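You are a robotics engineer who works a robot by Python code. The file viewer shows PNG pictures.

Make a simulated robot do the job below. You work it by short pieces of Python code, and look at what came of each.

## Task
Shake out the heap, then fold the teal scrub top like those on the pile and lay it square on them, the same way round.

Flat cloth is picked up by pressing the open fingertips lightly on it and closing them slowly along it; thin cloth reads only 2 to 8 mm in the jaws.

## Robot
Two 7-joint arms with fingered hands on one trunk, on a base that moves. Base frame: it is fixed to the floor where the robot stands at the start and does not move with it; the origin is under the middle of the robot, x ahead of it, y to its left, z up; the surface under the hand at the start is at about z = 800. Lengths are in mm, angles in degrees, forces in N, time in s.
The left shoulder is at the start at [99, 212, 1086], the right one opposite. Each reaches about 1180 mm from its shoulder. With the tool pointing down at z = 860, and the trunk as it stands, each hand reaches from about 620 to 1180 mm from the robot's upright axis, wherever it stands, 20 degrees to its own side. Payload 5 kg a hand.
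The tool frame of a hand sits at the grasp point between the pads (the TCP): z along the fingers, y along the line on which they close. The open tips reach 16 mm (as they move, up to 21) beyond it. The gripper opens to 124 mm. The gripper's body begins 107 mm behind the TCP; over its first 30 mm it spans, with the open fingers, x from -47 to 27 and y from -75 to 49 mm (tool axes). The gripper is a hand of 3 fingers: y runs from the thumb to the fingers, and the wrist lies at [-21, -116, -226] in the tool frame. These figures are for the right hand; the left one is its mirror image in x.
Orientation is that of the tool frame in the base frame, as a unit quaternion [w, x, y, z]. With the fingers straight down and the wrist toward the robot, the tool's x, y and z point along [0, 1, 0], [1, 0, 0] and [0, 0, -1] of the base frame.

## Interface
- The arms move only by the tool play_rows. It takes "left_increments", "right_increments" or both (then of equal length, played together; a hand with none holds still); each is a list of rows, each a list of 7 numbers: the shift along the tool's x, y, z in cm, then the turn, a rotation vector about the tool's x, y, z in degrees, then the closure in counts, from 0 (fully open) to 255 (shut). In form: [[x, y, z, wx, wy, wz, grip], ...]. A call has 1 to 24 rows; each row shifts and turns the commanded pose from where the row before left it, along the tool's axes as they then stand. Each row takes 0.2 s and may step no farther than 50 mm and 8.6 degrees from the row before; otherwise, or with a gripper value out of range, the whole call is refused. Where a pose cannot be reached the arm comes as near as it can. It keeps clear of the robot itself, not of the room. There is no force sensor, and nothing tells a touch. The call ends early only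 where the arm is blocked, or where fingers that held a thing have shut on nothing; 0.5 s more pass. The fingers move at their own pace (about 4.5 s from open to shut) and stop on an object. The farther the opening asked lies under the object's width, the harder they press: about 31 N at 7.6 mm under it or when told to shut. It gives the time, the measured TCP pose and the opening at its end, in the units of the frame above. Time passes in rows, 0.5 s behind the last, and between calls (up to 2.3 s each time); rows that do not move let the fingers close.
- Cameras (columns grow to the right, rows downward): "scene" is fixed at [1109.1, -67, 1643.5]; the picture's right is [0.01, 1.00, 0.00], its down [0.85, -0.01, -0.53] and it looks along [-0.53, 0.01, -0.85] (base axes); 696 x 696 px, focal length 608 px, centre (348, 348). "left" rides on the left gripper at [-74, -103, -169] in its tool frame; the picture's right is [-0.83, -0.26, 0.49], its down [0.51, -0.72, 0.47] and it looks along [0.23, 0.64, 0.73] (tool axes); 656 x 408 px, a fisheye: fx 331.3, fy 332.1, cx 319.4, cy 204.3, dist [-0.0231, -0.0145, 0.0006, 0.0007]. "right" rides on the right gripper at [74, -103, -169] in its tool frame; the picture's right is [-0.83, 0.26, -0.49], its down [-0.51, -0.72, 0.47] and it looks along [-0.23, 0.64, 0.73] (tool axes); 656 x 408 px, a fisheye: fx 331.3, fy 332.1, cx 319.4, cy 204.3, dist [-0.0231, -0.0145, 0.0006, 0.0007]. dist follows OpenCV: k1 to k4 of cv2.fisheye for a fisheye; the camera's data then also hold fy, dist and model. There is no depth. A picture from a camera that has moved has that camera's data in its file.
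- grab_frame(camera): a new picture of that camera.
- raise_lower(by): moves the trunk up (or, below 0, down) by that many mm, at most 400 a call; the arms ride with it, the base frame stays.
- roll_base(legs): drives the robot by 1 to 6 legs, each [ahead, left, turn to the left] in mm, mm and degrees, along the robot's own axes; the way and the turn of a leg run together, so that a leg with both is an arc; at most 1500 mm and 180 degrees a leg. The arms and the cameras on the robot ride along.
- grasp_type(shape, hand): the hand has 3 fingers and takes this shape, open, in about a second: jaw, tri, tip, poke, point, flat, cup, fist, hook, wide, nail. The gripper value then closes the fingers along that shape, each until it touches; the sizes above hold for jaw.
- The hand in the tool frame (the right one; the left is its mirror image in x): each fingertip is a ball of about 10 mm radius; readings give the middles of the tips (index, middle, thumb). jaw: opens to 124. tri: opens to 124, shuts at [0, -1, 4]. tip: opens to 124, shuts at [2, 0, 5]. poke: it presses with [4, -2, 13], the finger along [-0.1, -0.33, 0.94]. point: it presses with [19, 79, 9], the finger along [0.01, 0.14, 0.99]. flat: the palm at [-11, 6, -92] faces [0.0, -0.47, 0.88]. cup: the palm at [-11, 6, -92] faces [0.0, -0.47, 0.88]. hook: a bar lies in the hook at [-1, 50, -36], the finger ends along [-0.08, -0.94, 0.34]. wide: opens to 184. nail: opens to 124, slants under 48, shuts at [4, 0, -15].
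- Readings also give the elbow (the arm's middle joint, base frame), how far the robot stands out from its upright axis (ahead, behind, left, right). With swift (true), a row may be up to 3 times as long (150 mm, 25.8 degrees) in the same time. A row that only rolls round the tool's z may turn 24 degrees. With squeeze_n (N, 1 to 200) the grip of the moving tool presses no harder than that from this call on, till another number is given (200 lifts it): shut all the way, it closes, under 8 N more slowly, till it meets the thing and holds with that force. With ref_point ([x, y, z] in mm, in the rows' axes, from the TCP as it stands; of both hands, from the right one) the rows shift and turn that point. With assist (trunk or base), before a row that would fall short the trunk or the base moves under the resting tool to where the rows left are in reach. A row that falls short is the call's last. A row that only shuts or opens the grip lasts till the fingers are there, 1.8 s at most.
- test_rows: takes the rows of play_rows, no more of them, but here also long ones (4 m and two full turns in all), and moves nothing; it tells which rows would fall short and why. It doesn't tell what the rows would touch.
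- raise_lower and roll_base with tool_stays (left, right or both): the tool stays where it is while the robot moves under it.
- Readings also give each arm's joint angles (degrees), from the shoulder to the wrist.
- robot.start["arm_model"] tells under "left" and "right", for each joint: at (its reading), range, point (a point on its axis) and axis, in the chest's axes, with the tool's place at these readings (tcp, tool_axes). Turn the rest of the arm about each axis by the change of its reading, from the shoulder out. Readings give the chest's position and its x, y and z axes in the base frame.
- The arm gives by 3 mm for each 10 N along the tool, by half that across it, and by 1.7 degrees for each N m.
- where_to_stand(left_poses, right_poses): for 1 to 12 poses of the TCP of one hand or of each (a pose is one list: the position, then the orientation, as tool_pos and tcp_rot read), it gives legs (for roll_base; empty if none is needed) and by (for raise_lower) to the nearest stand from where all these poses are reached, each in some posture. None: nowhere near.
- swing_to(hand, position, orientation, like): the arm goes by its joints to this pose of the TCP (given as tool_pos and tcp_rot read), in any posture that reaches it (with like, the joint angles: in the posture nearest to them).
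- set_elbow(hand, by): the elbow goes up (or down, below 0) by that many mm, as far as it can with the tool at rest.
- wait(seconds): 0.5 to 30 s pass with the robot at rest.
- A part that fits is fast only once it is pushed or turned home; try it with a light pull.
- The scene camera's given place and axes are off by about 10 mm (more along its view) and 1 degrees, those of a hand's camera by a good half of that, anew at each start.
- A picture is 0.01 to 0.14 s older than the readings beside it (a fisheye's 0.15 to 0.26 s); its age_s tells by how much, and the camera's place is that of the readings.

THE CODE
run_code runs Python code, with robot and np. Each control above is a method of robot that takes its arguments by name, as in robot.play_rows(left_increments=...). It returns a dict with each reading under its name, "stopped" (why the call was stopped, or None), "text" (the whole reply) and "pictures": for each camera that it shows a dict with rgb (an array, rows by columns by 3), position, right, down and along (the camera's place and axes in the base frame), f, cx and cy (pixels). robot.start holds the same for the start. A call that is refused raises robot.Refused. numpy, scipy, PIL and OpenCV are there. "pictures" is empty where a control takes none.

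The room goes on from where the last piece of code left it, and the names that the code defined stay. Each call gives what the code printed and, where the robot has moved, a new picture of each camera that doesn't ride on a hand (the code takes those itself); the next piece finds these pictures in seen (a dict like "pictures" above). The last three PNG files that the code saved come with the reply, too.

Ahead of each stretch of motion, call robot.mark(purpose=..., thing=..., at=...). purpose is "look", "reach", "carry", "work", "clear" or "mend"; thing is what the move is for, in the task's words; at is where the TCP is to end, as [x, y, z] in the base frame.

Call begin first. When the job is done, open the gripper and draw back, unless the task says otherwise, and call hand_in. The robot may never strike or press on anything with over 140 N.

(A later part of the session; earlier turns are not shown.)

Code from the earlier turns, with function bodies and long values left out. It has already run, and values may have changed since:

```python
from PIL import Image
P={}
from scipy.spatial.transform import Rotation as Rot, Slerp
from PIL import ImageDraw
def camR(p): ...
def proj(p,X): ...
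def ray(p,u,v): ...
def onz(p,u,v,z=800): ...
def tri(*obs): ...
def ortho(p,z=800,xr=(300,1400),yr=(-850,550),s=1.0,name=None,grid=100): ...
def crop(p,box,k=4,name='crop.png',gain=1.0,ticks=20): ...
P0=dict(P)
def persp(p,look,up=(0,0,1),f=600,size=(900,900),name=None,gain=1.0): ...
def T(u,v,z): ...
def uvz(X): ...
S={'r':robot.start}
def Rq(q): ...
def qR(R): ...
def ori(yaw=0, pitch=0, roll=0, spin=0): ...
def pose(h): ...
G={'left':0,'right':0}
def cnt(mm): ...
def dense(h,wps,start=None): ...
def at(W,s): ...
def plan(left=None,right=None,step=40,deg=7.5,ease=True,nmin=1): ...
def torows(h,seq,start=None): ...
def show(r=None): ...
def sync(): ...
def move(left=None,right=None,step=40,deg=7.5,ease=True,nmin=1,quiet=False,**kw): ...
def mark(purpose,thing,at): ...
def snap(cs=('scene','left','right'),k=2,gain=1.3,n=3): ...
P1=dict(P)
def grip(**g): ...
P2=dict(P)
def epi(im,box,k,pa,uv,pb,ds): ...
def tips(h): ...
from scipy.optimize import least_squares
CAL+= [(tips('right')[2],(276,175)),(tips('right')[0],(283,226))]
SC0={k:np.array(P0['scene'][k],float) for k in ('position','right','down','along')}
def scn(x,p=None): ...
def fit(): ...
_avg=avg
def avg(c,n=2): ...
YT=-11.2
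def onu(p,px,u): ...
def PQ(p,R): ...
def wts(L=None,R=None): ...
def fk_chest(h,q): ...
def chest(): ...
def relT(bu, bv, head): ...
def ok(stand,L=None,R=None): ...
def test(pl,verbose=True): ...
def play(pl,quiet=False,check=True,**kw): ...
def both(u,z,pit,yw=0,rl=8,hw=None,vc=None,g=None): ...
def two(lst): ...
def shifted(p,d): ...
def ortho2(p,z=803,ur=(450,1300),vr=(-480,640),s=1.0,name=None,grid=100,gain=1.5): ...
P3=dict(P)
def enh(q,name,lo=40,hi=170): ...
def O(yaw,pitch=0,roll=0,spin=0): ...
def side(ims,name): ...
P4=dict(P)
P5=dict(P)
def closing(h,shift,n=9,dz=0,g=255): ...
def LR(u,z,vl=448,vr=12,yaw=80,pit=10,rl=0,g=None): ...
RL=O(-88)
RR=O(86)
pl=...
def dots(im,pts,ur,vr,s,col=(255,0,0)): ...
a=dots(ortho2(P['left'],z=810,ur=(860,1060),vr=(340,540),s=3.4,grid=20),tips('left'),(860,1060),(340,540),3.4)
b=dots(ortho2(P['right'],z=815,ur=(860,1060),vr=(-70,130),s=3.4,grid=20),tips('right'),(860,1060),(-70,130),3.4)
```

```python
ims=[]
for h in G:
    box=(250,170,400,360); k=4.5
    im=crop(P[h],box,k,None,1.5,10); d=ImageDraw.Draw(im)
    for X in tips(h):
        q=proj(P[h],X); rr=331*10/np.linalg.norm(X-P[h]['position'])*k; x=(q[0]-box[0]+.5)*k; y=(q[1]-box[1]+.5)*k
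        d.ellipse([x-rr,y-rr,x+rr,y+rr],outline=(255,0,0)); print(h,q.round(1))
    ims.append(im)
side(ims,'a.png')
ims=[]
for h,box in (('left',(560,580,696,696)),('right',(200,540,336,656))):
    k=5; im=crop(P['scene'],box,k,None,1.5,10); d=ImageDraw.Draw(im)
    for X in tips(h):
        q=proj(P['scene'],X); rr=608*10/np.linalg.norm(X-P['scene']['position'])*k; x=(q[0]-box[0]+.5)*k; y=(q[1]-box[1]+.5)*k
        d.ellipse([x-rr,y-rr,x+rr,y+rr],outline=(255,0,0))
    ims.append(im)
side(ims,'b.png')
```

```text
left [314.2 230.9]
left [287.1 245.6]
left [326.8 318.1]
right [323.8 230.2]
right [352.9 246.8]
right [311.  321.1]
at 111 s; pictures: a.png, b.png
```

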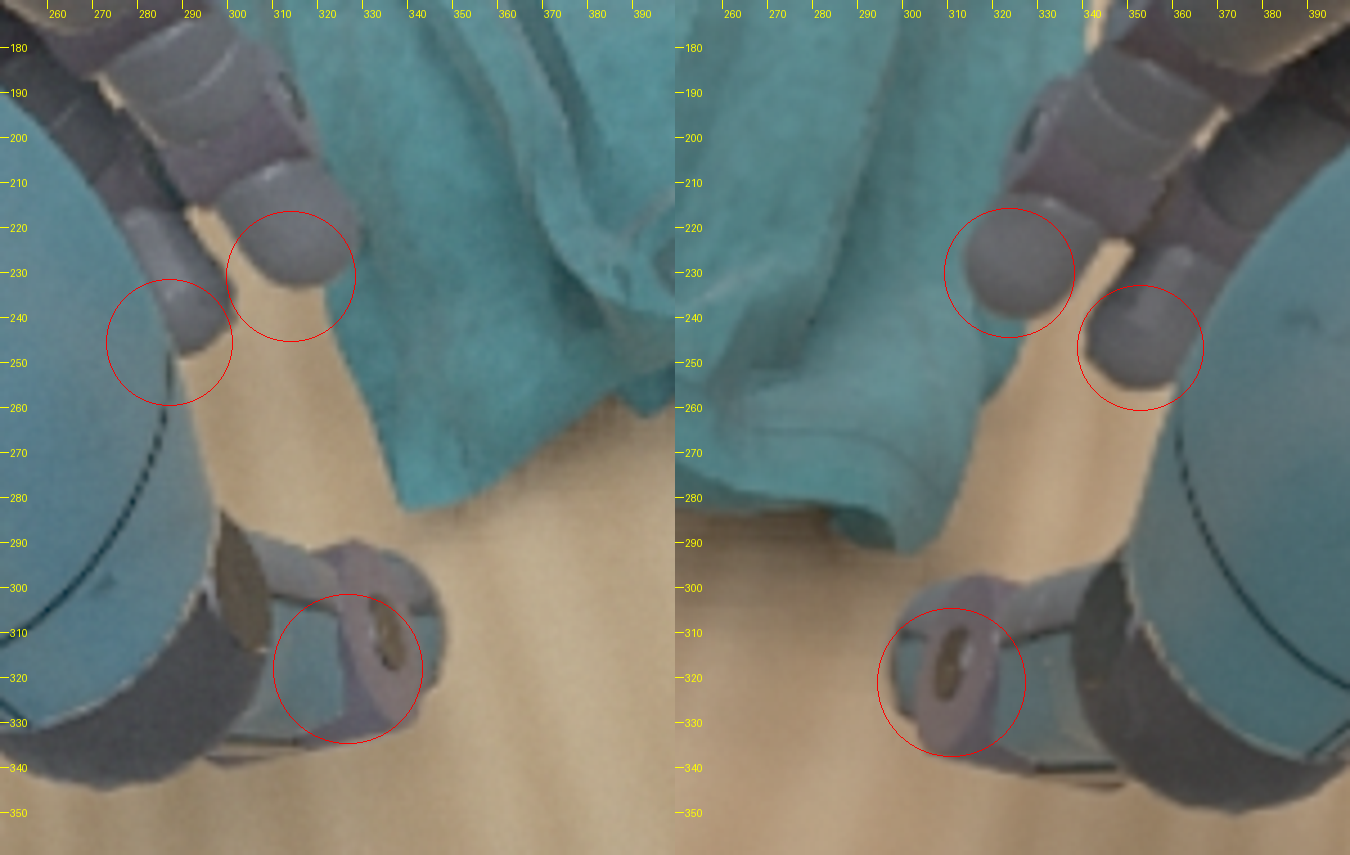

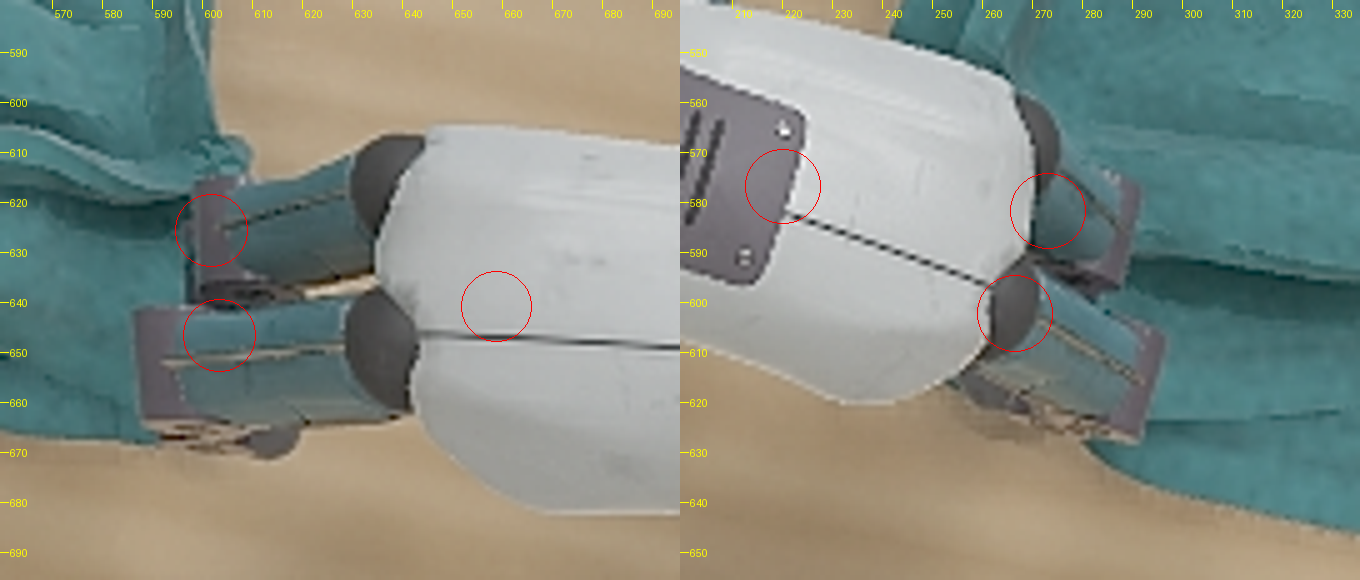

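```python
def tipsr(r,h): return np.array(r[h+'_tool_pos'])+Rq(r[h+'_tcp_rot']).apply(np.array(r[h+'_fingertips']))
def tile(p,c,w=30,k=7,pts=()):
    box=(int(c[0]-w),int(c[1]-w),int(c[0]+w),int(c[1]+w)); im=crop(p,box,k,None,1.5,10); d=ImageDraw.Draw(im)
    for X in pts:
        q=proj(p,X); rr=p['f']*9/np.linalg.norm(X-p['position'])*k; x=(q[0]-box[0]+.5)*k; y=(q[1]-box[1]+.5)*k
        d.ellipse([x-rr,y-rr,x+rr,y+rr],outline=(255,0,0))
    return im
def sheet(ims,name,n=3):
    w,h=ims[0].size; o=Image.new('RGB',(w*n,h*((len(ims)+n-1)//n)))
    for i,m in enumerate(ims): o.paste(m,((i%n)*w,(i//n)*h))
    o.save(name)
s0=scn(np.zeros(6)); tl=tipsr(robot.start,'left'); tr=tipsr(robot.start,'right')
print(proj(s0,tl).round(1),proj(s0,tr).round(1))
sheet([tile(s0,(638,275),pts=tl),tile(s0,(605,185),pts=tl),tile(s0,(48,365),pts=tr),tile(s0,(80,255),pts=tr),tile(s0,(666,360)),tile(P3['scene'],(30,262)),tile(s0,(75,540)),tile(P0['left'],(300,378)),tile(P0['left'],(600,38))],'a.png')
sheet([tile(P0['left'],(286,108)),tile(P5['left'],(199,322)),tile(P5['right'],(268,30)),tile(P4['left'],(190,329)),tile(P4['right'],(303,68)),tile(P0['right'],(295,232)),tile(P4['right'],(30,30)),tile(P4['left'],(535,30)),tile(P4['scene'],(255,400),w=30)],'b.png')
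print(proj(scn(np.zeros(6)),tips('left')).round(1),proj(scn(np.zeros(6)),tips('right')).round(1))
```

```text
[[634.9 280.4]
 [658.5 280. ]
 [611.1 183.5]] [[ 66.4 361.6]
 [ 41.6 363.4]
 [ 86.5 254.8]]
[[612.  640.5]
 [613.8 662.5]
 [671.4 657.1]] [[272.7 591.3]
 [265.7 612.6]
 [218.3 585.7]]
at 111 s; pictures: a.png, b.png
```

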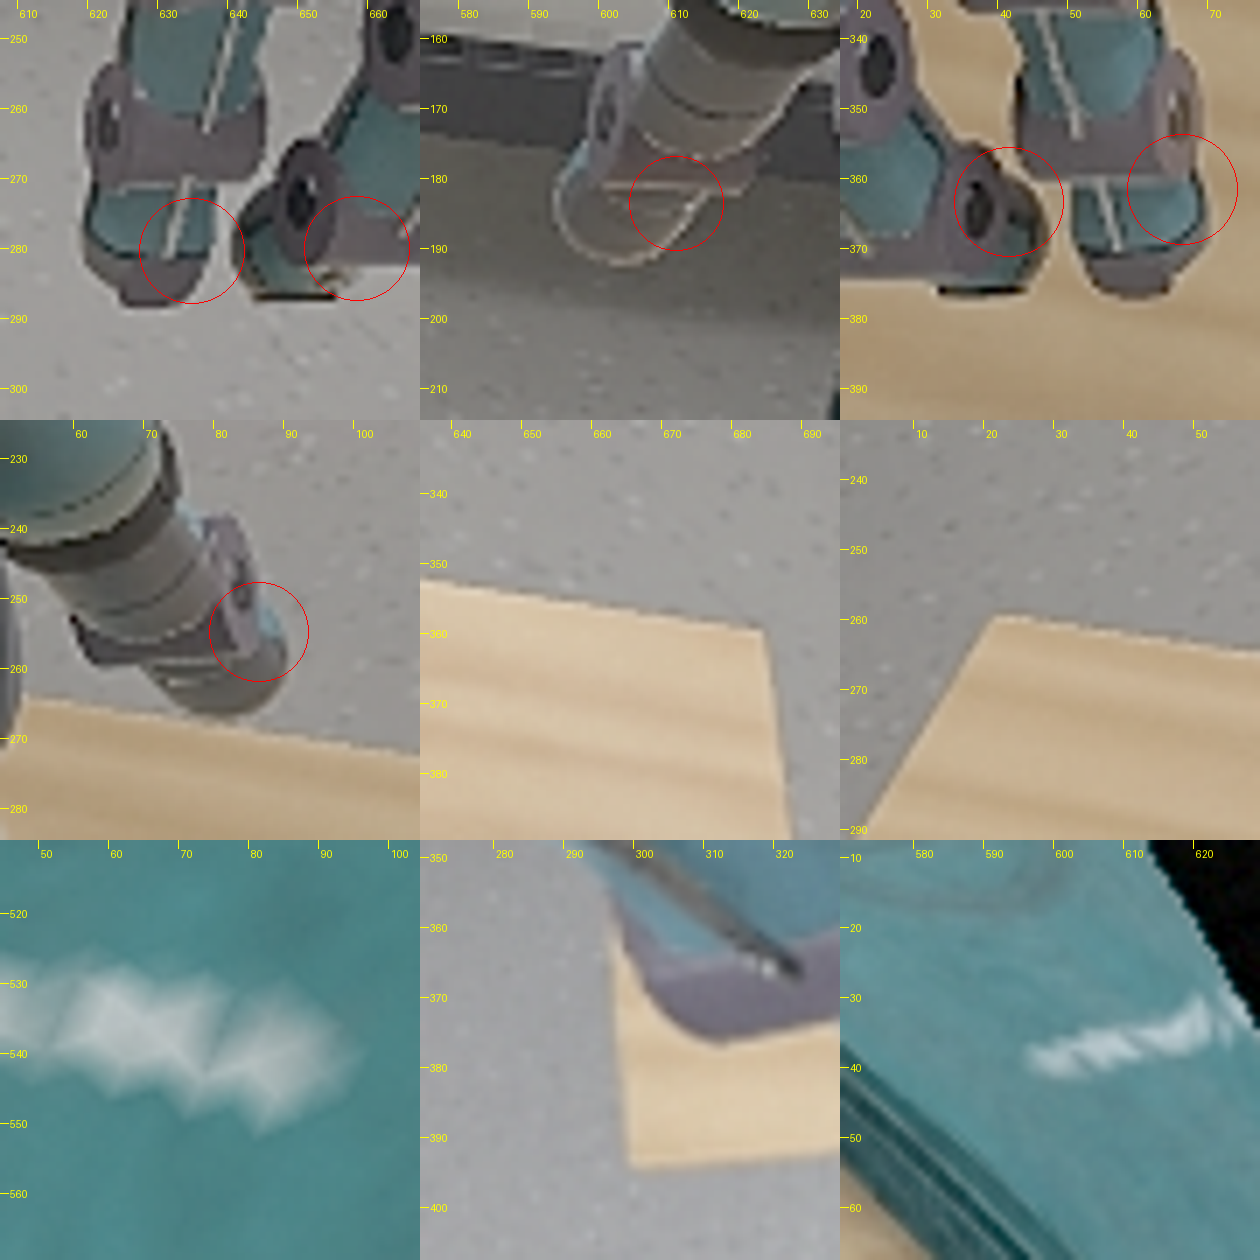

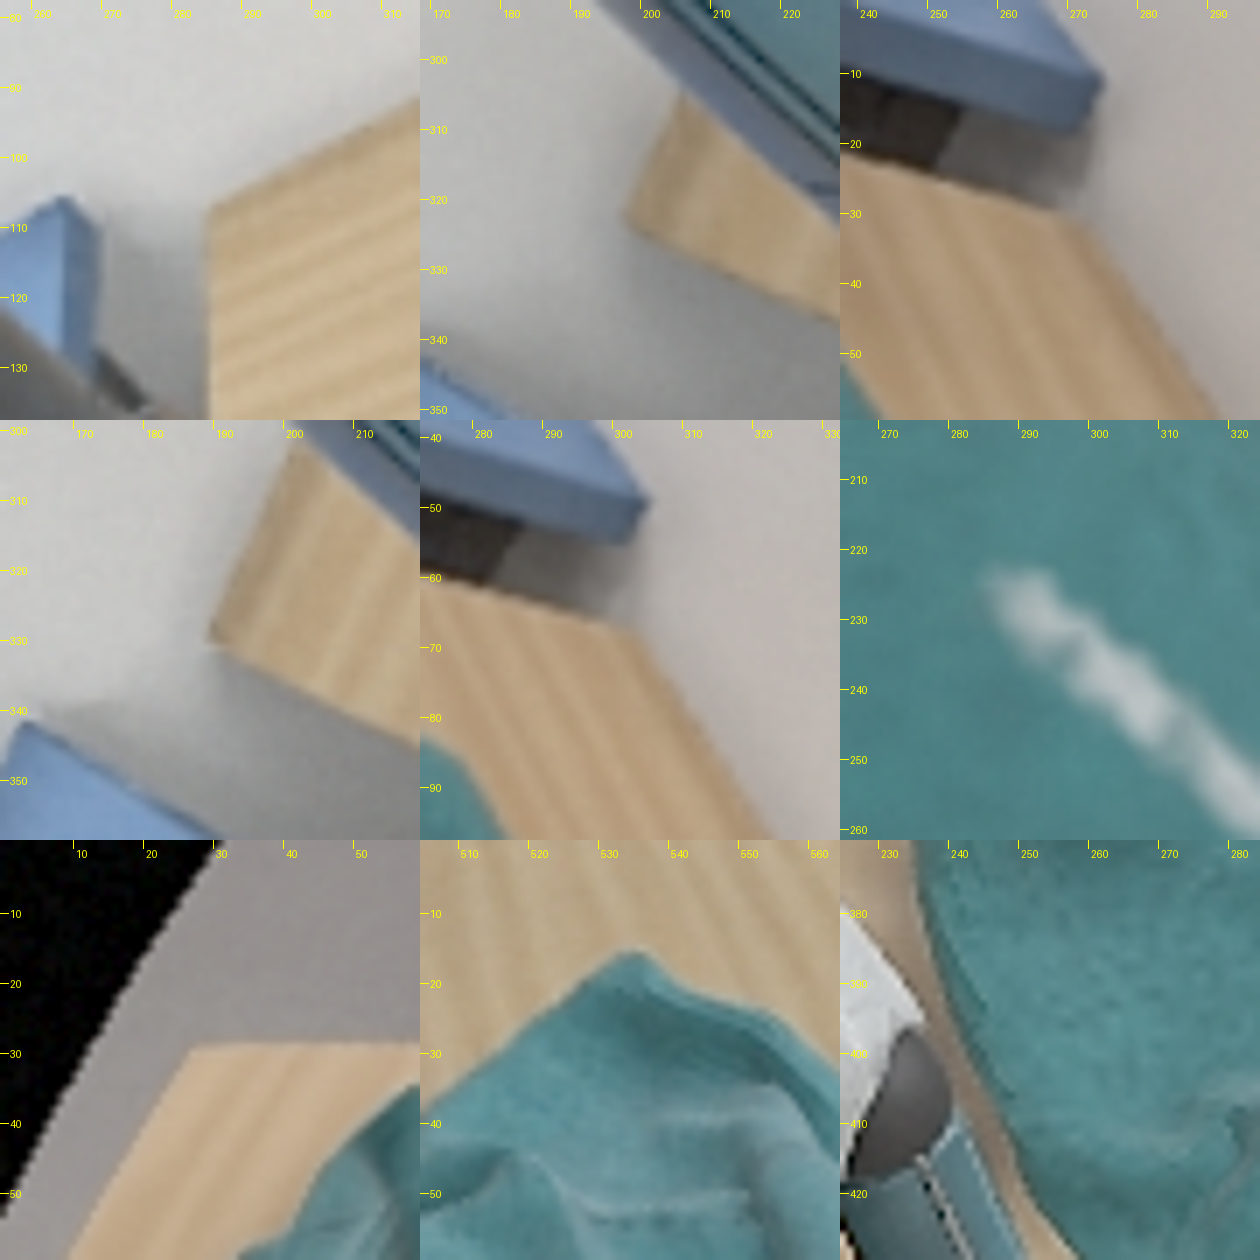

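```python
def raw_scene(p):
    q=dict(p); q.update(SC0); return q
def hand(x,p):
    q=dict(p); Rm=camR(p); dR=Rot.from_rotvec(np.radians(x[3:6])).as_matrix()
    q['position']=np.array(p['position'])+x[:3]@Rm; N=dR@Rm
    q['right'],q['down'],q['along']=N; return q
def cam(x,c,p): return scn(x[:6],p) if c=='scene' else hand(x[6:12] if c=='left' else x[12:18],p)
known=[('scene',P0['scene'],X,uv,2.5) for X,uv in CAL]
known+=[('scene',P0['scene'],X,uv,2.5) for X,uv in zip(list(tl)+list(tr),[(628.5,278.5),(650.5,278),(602.5,183.5),(59,367),(38,367),(81,258)])]
known+=[('scene',P0['scene'],tips('left')[1],(612.5,664),5)]
known+=[('left',P['left'],X,uv,2.5) for X,uv in zip(tips('left'),[(316.5,220.5),(289.5,236),(332.5,308.5)])]
known+=[('right',P['right'],X,uv,2.5) for X,uv in zip(tips('right'),[(325.5,228),(353,244),(312.5,315.5)])]
feats=[([('scene',P0,(684.5,359.7)),('left',P0,(299.3,394.2)),('right',P4,(27,29.3))],800.5),
([('left',P0,(285,107)),('left',P5,(197.7,323)),('right',P5,(271,30.3)),('left',P4,(189,330)),('right',P4,(302.5,67.7))],800.5),
([('scene',P0,(84,541)),('left',P0,(599.5,39)),('right',P0,(290.5,228.5))],None),
([('scene',P4,(268,441)),('left',P4,(491,50)),('right',P4,(160,345))],None),
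([('scene',P4,(408,320)),('left',P4,(632,90))],None),
([('scene',P4,(611,467)),('left',P4,(536,303))],None),
([('scene',P0,(323,428)),('left',P0,(561,127)),('right',P0,(76,181)),('right',P1,(216,242))],None),
([('scene',P0,(477,416)),('left',P0,(468,250))],None)]
X0=[tri(*[(cam(np.zeros(18),c,D[c]),*uv) for c,D,uv in f])[0] for f,_ in feats]
def res(x):
    o=[x[:3]/12,x[3:6]/1.0,x[6:9]/6,x[9:12]/.6,x[12:15]/6,x[15:18]/.6]
    for c,p,X,uv,s in known: o.append((proj(cam(x,c,p),X)-uv)/s)
    for i,(f,z) in enumerate(feats):
        X=x[18+3*i:21+3*i]
        for c,D,uv in f: o.append((proj(cam(x,c,D[c]),X)-uv)/1.8)
        if z: o.append([(X[2]-z)/2])
    return np.concatenate(o)
s=least_squares(res,np.r_[np.zeros(18),np.ravel(X0)],loss='soft_l1'); XC=s.x[:18]
print(XC.reshape(3,6).round(2)); print(s.fun[18:].round(1)); print([uvz(X) for X in s.x[18:].reshape(-1,3)])
def avg(c,n=2): return cam(XC,c,_avg(c,n))
for D in (P0,P1,P2,P3,P4,P5): 
    for c in list(D): D[c]=dict(D[c])
P0c={c:cam(XC,c,P0[c]) for c in P0}; P1c={c:cam(XC,c,P1[c]) for c in P1}; P3c={c:cam(XC,c,P3[c]) for c in P3}
for c in P: P[c]=avg(c,2)
a=dots(ortho2(P['left'],z=810,ur=(860,1060),vr=(340,540),s=3.4,grid=20),tips('left'),(860,1060),(340,540),3.4)
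b=dots(ortho2(P['right'],z=815,ur=(860,1060),vr=(-70,130),s=3.4,grid=20),tips('right'),(860,1060),(-70,130),3.4)
side([a,b],'a.png')
ortho2(P['scene'],z=812,ur=(450,1120),vr=(-200,620),s=1.6,name='c.png',grid=50)
```

```text
[[ 0.69 -3.51  2.25  0.28 -0.01 -0.87]
 [-2.55  5.33 -1.33  0.24 -0.08 -0.24]
 [-0.38 -0.76 -5.25  0.56  0.1  -0.15]]
[ 1.   1.   1.7  1.8 -1.7 -0.8 -1.6 -0.5 -0.4 -0.   0.1 -0.   0.1 -0.4
  1.2 -0.8 -0.4 -0.  -0.1 -0.1 -0.4 -1.3  0.4  0.5  0.4  0.3 -0.6 -0.4
 -0.2 -0.2  0.1 -0.1  0.1  0.3 -0.2  0.1 -0.4 -0.3 -0.7 -0.1 -0.  -0.4
  0.9 -1.  -0.2  0.7  0.2  1.1 -0.1 -1.4  0.8  0.2  0.6  0.   0.2  0.2
  1.2 -0.1  0.3  0.3 -0.2 -0.4 -0.2  0.2 -0.   0.4  0.4 -0.2  0.1  0.4
  0.3 -0.1 -0.2 -0.   0.4  0.2  0.5 -1.1 -0.4  0.2 -0.3 -0.1 -0.3  0. ]
[array([511. , 604.9, 800.4]), array([1245.5,  596.9,  801. ]), array([ 958.1, -214. ,  856.1]), array([766.7, -25.1, 808.2]), array([512. , 153.5, 802.9]), array([718.9, 477.1, 799.3]), array([766.9,  58.7, 887.9]), array([674.3, 275.9, 811.3])]
at 111 s; pictures: a.png, c.png
```

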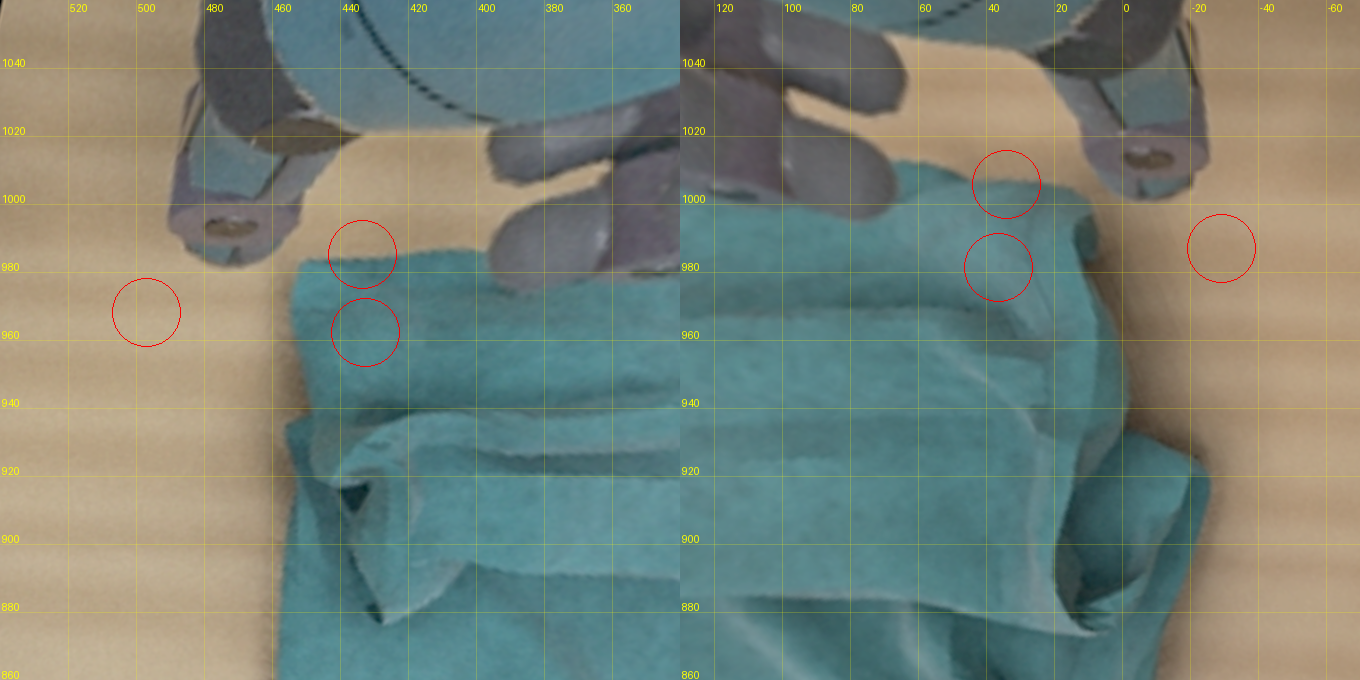

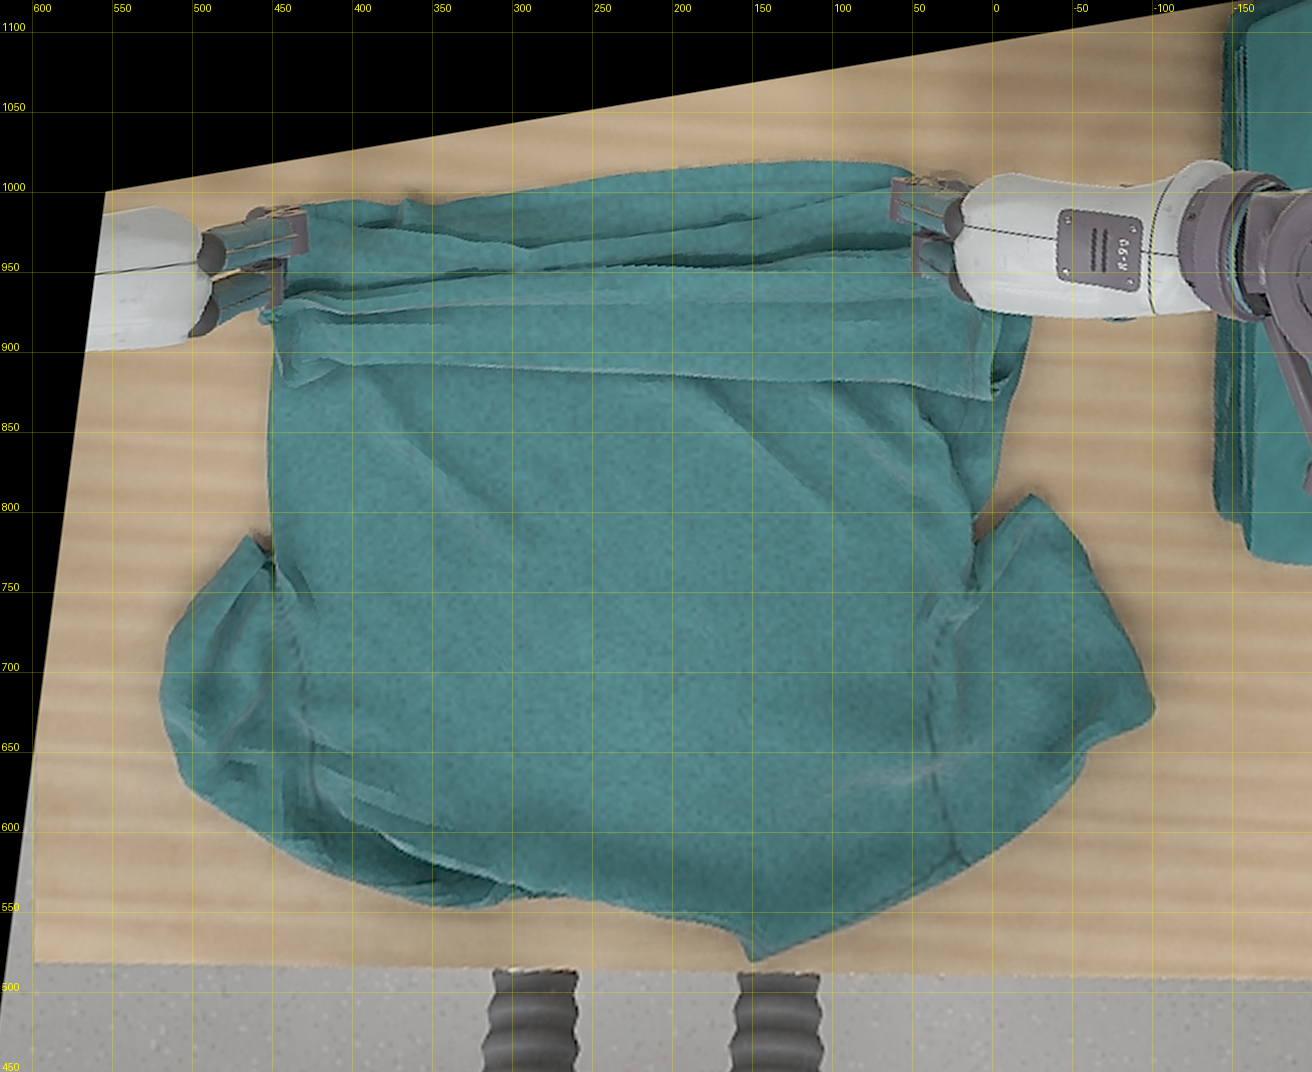

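```python
mark('reach','teal scrub top, hem corners',T(985,6,818))
move(left=[(T(964,454,850),RL),(T(964,452,818),RL)],right=[(T(985,5,850),RR),(T(985,6,817.5),RR)],step=[28,16],quiet=True)
mark('work','teal scrub top, pinch the hem corners',T(985,12,818))
play({'left':closing('left',T(0,-10,0),10,-1),'right':closing('right',T(0,6,0),10)})
mark('work','teal scrub top, draw the hem out',T(1075,8,915))
move(left=[(T(975,443,860),O(-84,4)),(T(1075,450,915),O(-75,10))],right=[(T(992,12,860),O(82,4)),(T(1075,8,915),O(75,10))],step=[20,30])
for c in P: P[c]=avg(c,2)
crop(P['left'],(0,0,656,408),2,'a.png',1.5,20)
crop(P['right'],(0,0,656,408),2,'b.png',1.5,20)
```

```text
left [1031.9  246.4  816.8] uvz [964.4 442.1 816.8] err [ 0.4  0.1 -0.2] 0.4 open 0.0 q [74.2, 51.5, -44.9, 101.7, 93.3, -76.5, -51.6] elb [755.0, 661.0, 978.1]
right [ 969.9 -178.5  820.1] uvz [986.1  13.3 820.1] err [1.3 1.  2.6] 0.4 open 0.0 q [-31.8, 139.0, 28.8, 99.0, -14.8, 32.5, 88.4] elb [649.1, -422.0, 1334.9]
t 114.7 stopped None chest [393.2, 151.9, 1200.7] [-384.0, 179.0]
left [1143.   233.7  912.8] uvz [1075.8  451.3  912.8] err [ 1.1  1.1 -2.2] 0.1 open 0.0 q [82.3, 46.6, -40.0, 89.2, 97.3, -75.0, -47.2] elb [799.0, 625.2, 995.9]
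right [1057.7 -200.7  914.1] uvz [1076.5    8.6  914.1] err [ 1.6  0.3 -0.9] 0.1 open 0.0 q [-31.1, 136.1, 35.7, 89.5, -7.2, 37.7, 92.1] elb [631.7, -433.9, 1334.0]
t 117.2 stopped None chest [394.0, 151.7, 1199.5] [-384.0, 179.0]
at 118 s; pictures: scene, a.png, b.png
```

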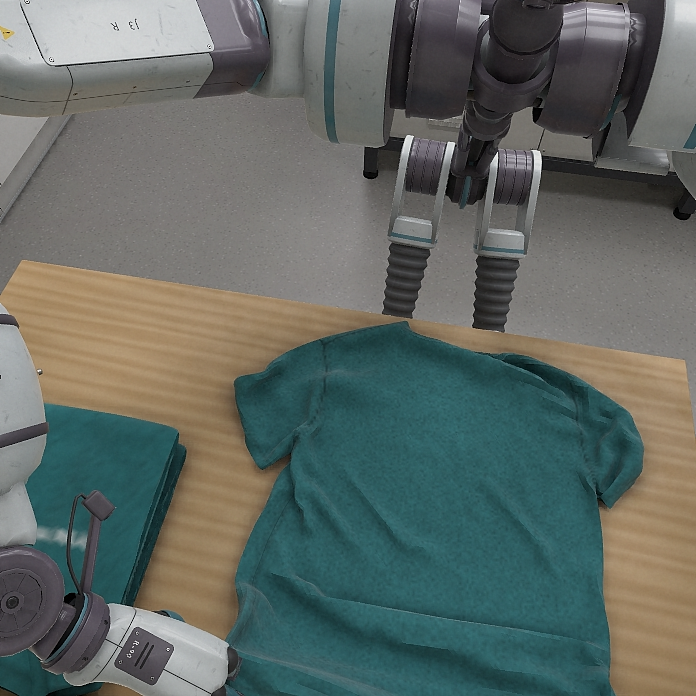

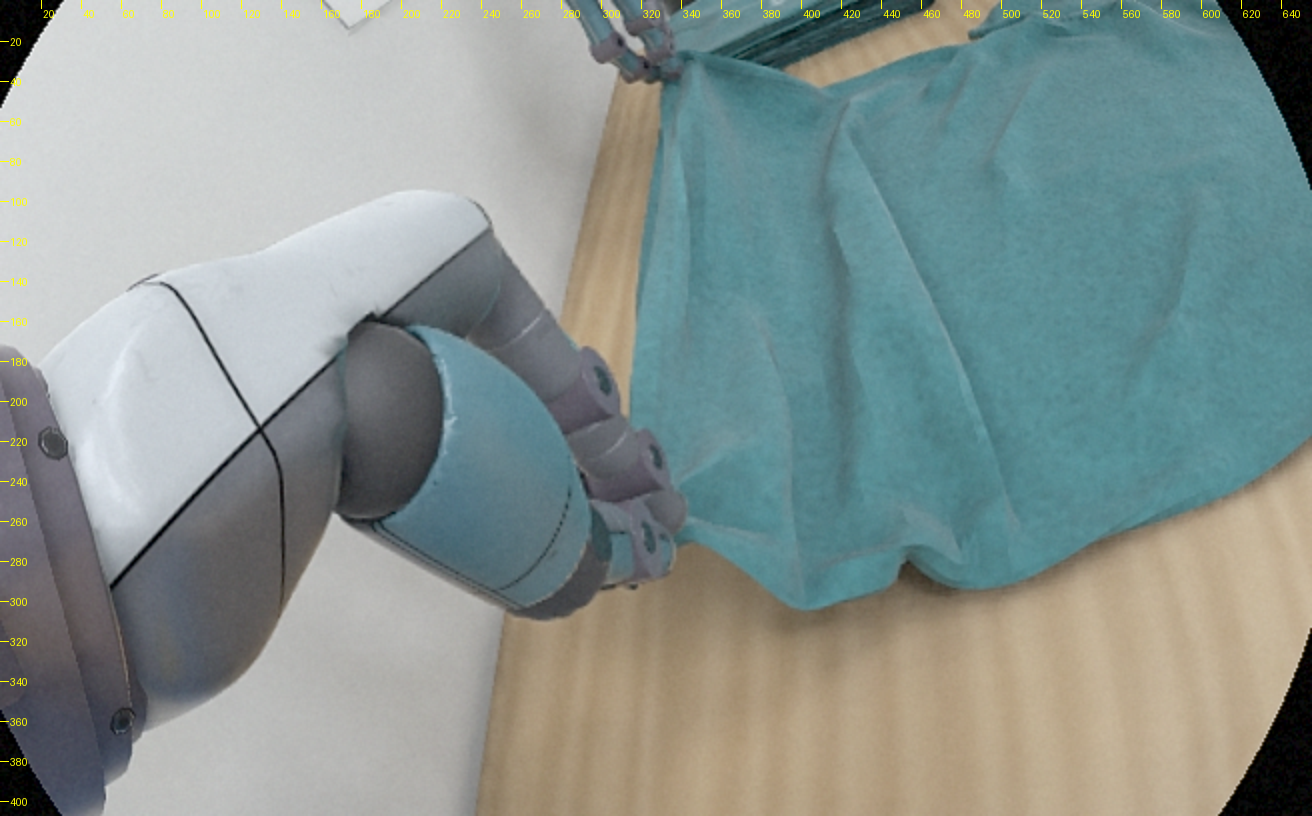

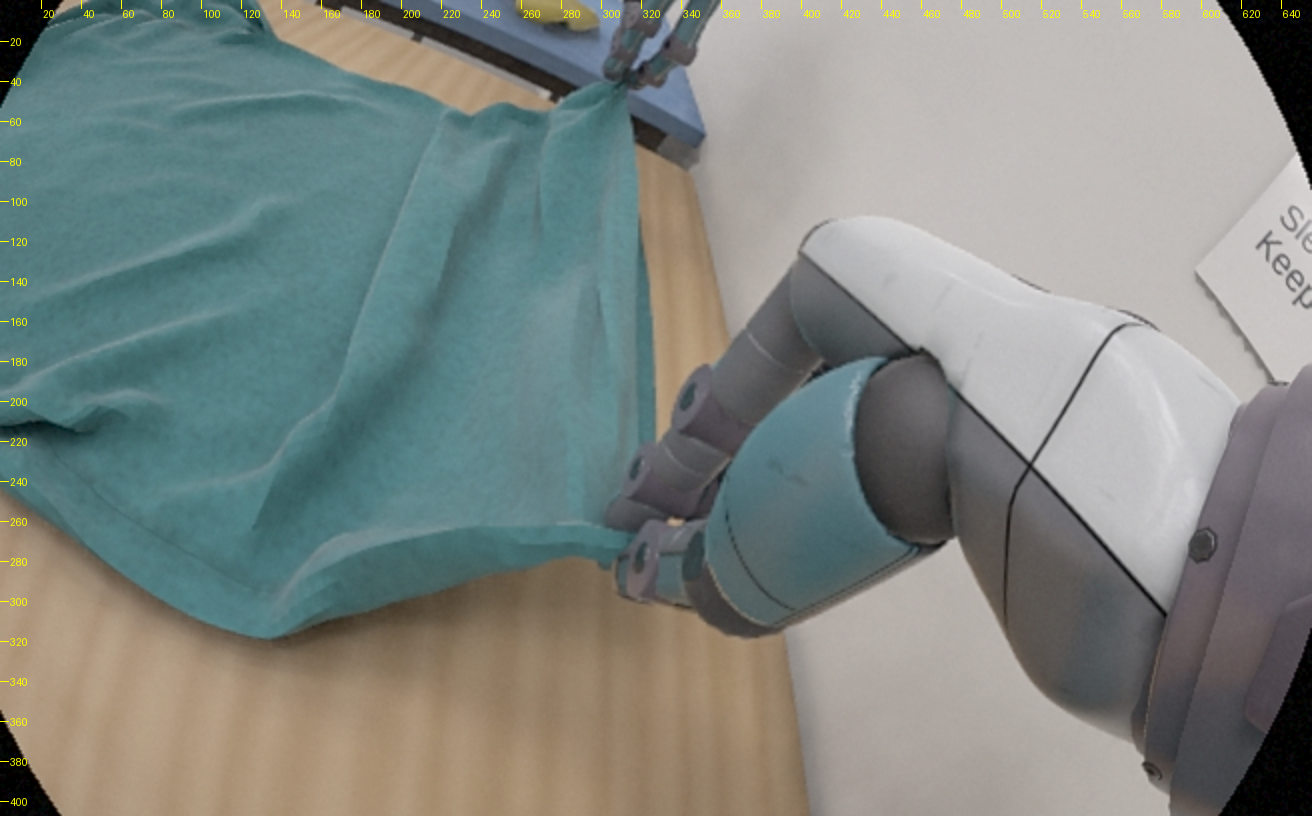

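```python
def LR2(u,z,yaw=70,pit=10,rl=8,vl=446,vr=0): return LR(u,z,vl,vr,yaw,pit,rl)
pl=plan(**two([LR2(1050,1040,75,10,0),LR2(1125,945,70,10,5),LR2(1162,860,66,10,10),LR2(1168,828,66,10,10)]),step=[36,36,28,16])
print(test(pl))
```

```text
every row is in reach
True
at 118 s; pictures: scene
```

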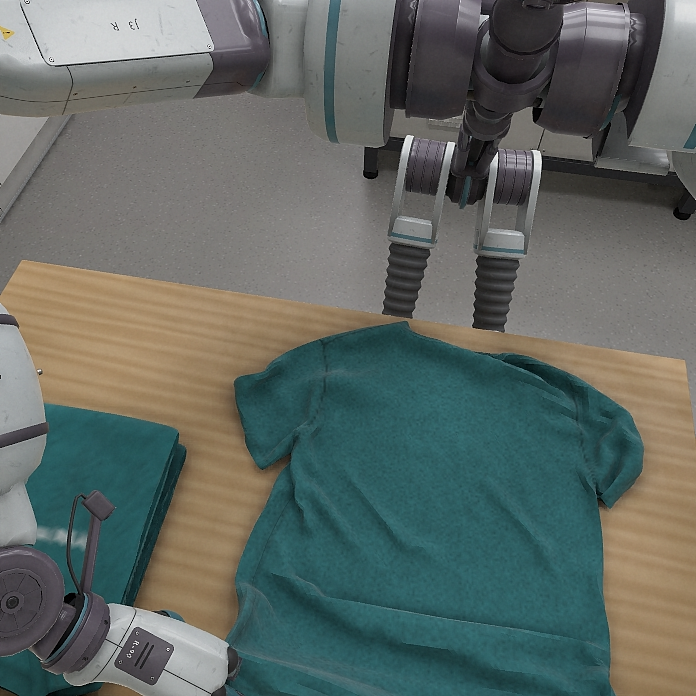

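```python
P4c={c:cam(XC,c,P4[c]) for c in P4}; P5c={c:cam(XC,c,P5[c]) for c in P5}
X,e=tri((P4c['left'],163,341.5),(P4c['right'],305,49),(P5c['right'],275,10.5),(P5c['left'],162,340)); print(uvz(X),e)
zb=X[2]
print(uvz(onz(P4c['right'],108,10,zb)), uvz(onz(P4c['right'],222,8,zb)))
for h in G: print(h,uvz(S['r'][h+'_elbow']))
```

```text
[1248.8  639.7  841.8] [1.2, 7.5, 2.7, 5.7]
[707.2 631.4 841.8] [1028.1  788.5  841.8]
left [662.3 768.5 995.9]
right [ 703.9 -302.9 1334. ]
at 118 s; pictures: none, as the robot has not moved
```

```python
mark('work','teal scrub top, lay the body flat',T(1168,0,828))
r=robot.set_elbow(hand='left',by=160); S['r']=r; show(); sync()
pl=plan(**two([LR2(1050,1040,75,10,0),LR2(1125,945,70,10,5),LR2(1160,860,66,10,10),LR2(1165,830,66,10,10)]),step=[36,36,28,16])
play(pl)
for c in P: P[c]=avg(c,2)
crop(P['left'],(0,0,656,408),2,'a.png',1.5,20)
crop(P['right'],(0,0,656,408),2,'b.png',1.5,20)
ortho2(P['scene'],z=808,ur=(450,1120),vr=(-200,620),s=1.6,name='c.png',grid=50)
```

```text
left [1142.9  233.5  912.4] uvz [1075.8  451.   912.4] err [ 1.   0.9 -2.6] 0.4 open 0.0 q [115.0, 56.1, -91.1, 89.1, 124.8, -52.4, -56.5] elb [815.0, 669.0, 1160.8]
right [1057.5 -200.6  913.7] uvz [1076.3    8.6  913.7] err [ 1.4  0.4 -1.3] 0.1 open 0.0 q [-31.4, 136.1, 35.8, 89.5, -7.2, 37.6, 91.9] elb [631.7, -433.9, 1334.0]
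t 120.0 stopped None chest [394.1, 152.1, 1201.2] [-384.0, 179.0]
left [1229.7  211.   831.8] uvz [1165.3  445.8  831.8] err [ 0.3 -0.2  1.8] 0.5 open 0.0 q [110.3, 49.8, -93.3, 81.2, 116.1, -36.7, -56.6] elb [842.9, 627.0, 1128.0]
right [1141.9 -226.5  830.2] uvz [ 1.1641e+03 -4.0000e-01  8.3020e+02] err [-0.9 -0.2  0.2] 0.1 open 0.0 q [-43.5, 139.1, 41.6, 80.8, -7.2, 23.9, 87.0] elb [675.1, -421.0, 1267.9]
t 123.6 stopped None chest [393.6, 152.2, 1200.8] [-384.0, 179.0]
at 124 s; pictures: scene, a.png, b.png, c.png
```

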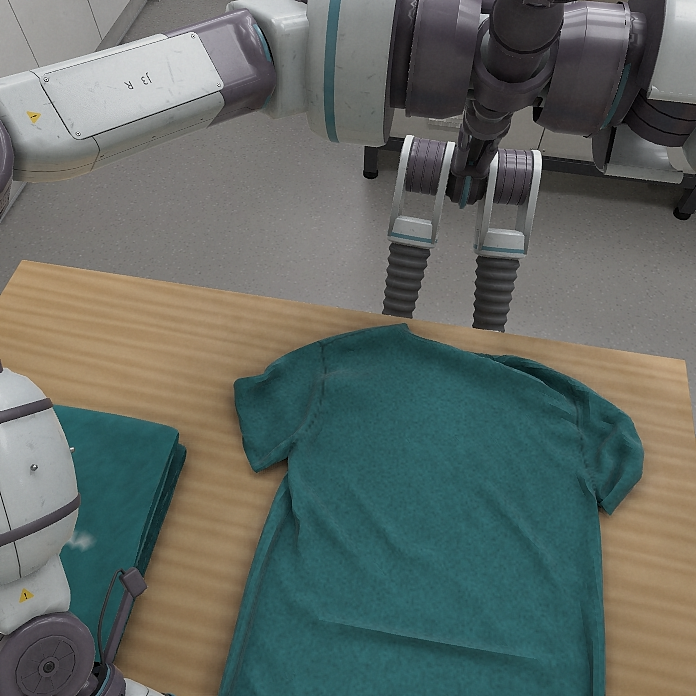

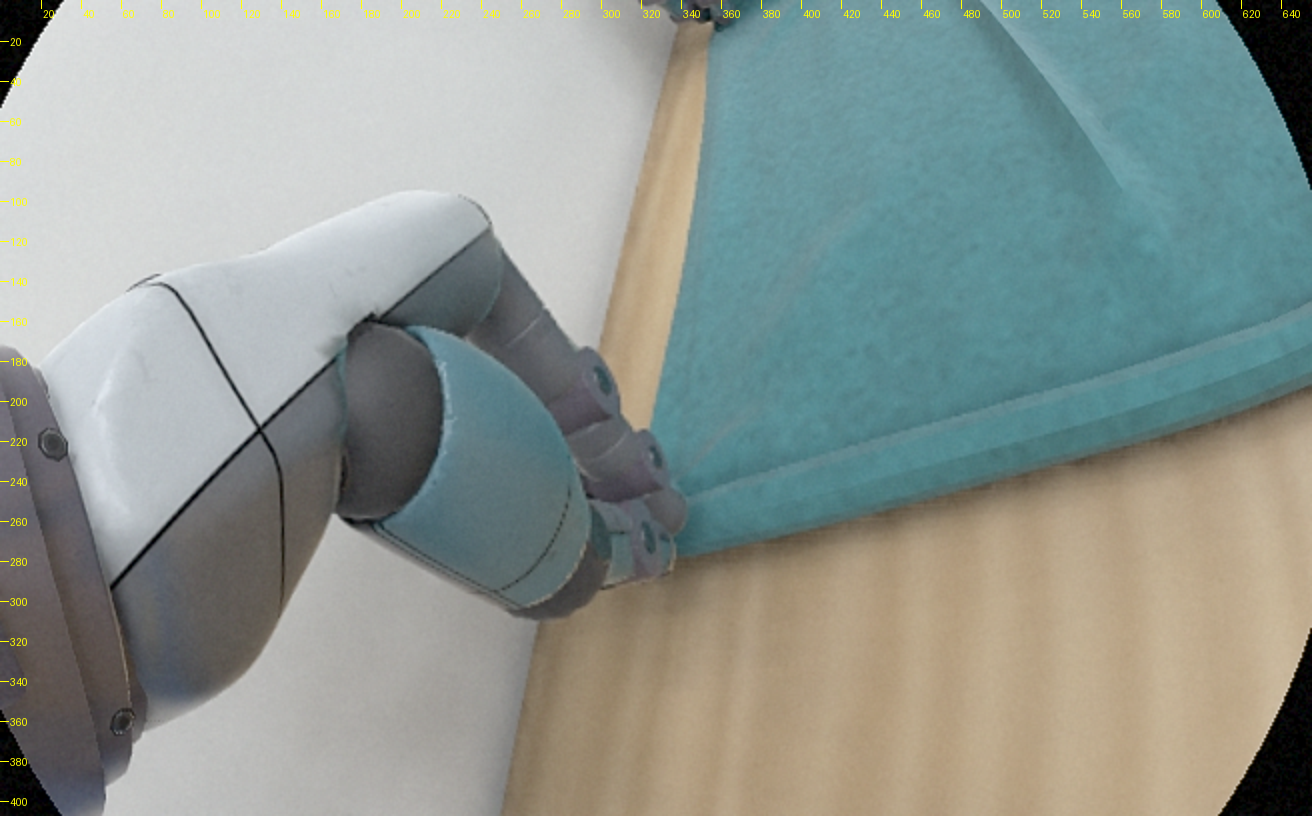

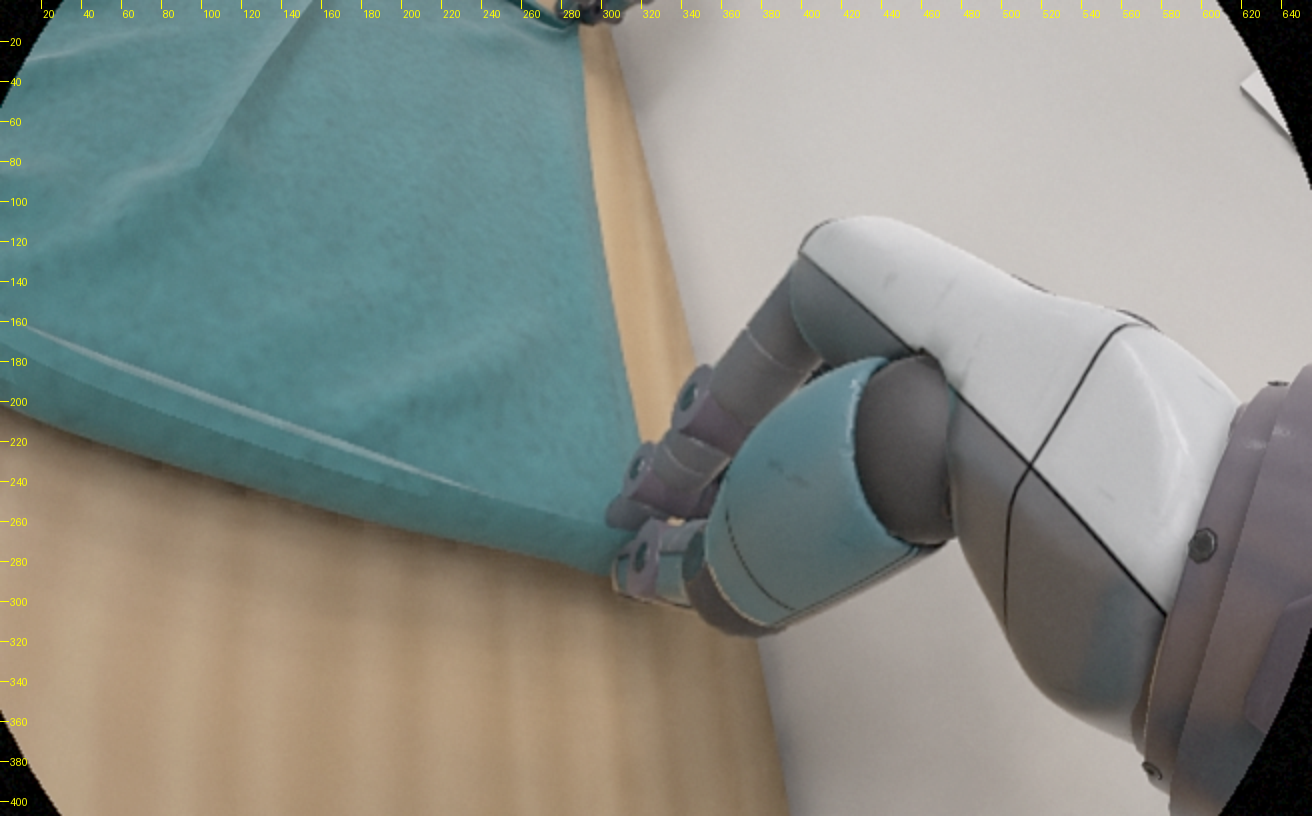

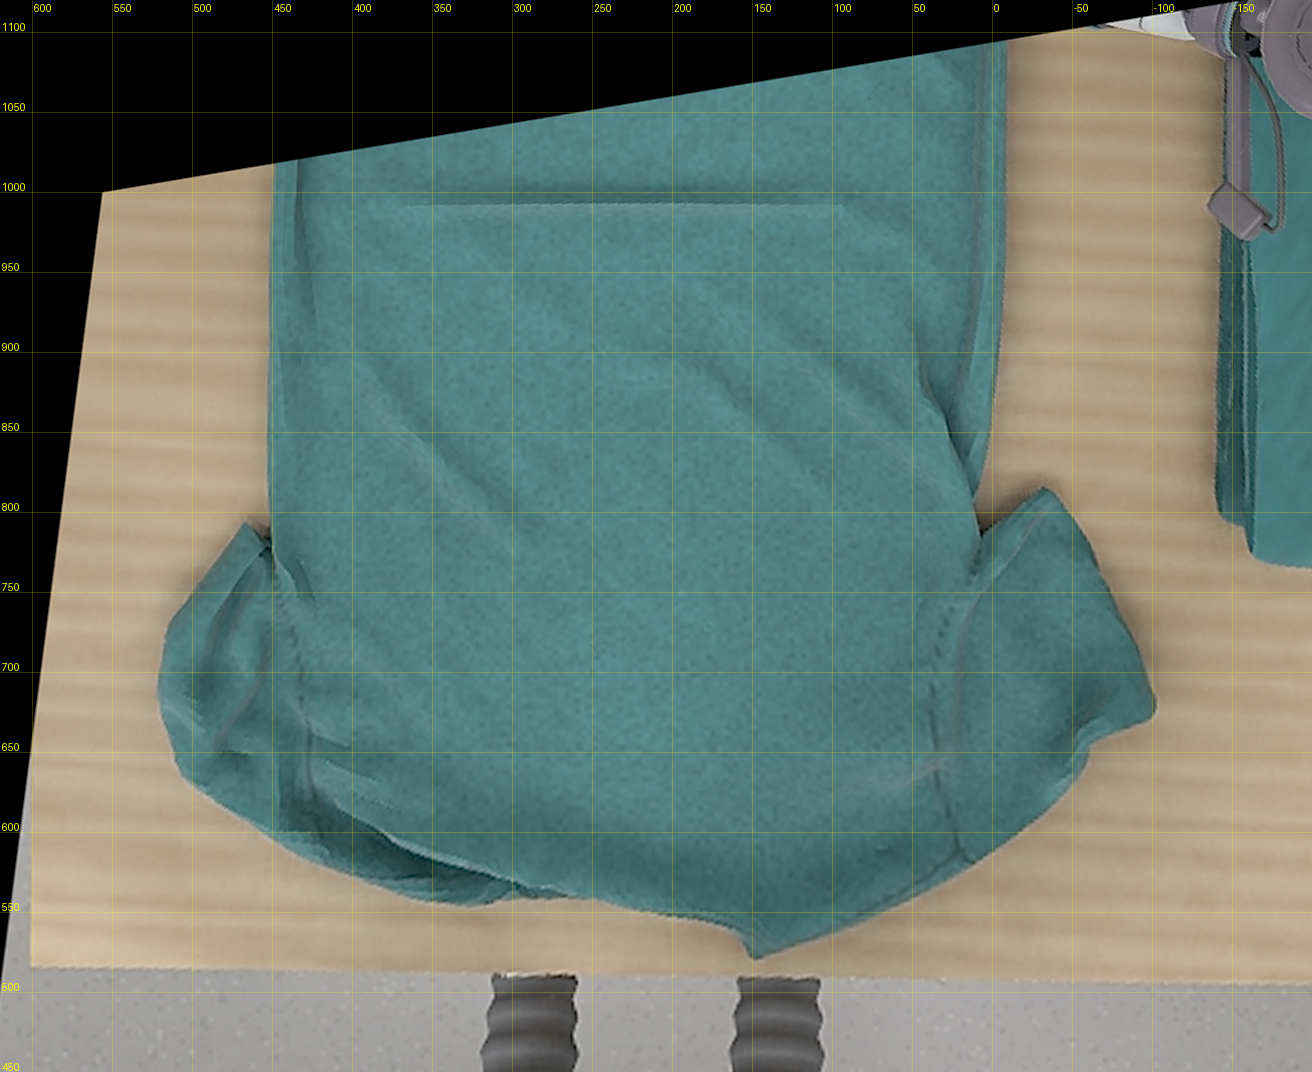

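```python
P['scene']=avg('scene',6)
crop(P['scene'],(440,330,660,520),6,'a.png',1.9,10)
st=(290.7,229.2,YT)
for yw,pit,rl in [(0,0,0),(30,-20,0),(45,-25,0),(60,-25,0),(90,-25,0),(20,-30,20),(0,-20,30),(0,0,45)]:
    print(yw,pit,rl,ok(st,None,[(T(565,340,820),O(yw,pit,rl)),(T(530,340,830),O(yw,pit,rl))]))
```

```text
0 0 0 legs: [] by: 100.0
30 -20 0 legs: [[-75.0, 0.0, 0.0]] by: 0.0
45 -25 0 legs: [] by: 0.0
60 -25 0 legs: [] by: 0.0
90 -25 0 legs: [] by: 0.0
20 -30 20 legs: [] by: 100.0
0 -20 30 legs: [[-75.0, -75.0, 0.0]] by: 0.0
0 0 45 legs: [] by: 100.0
at 124 s; pictures: scene, a.png
```

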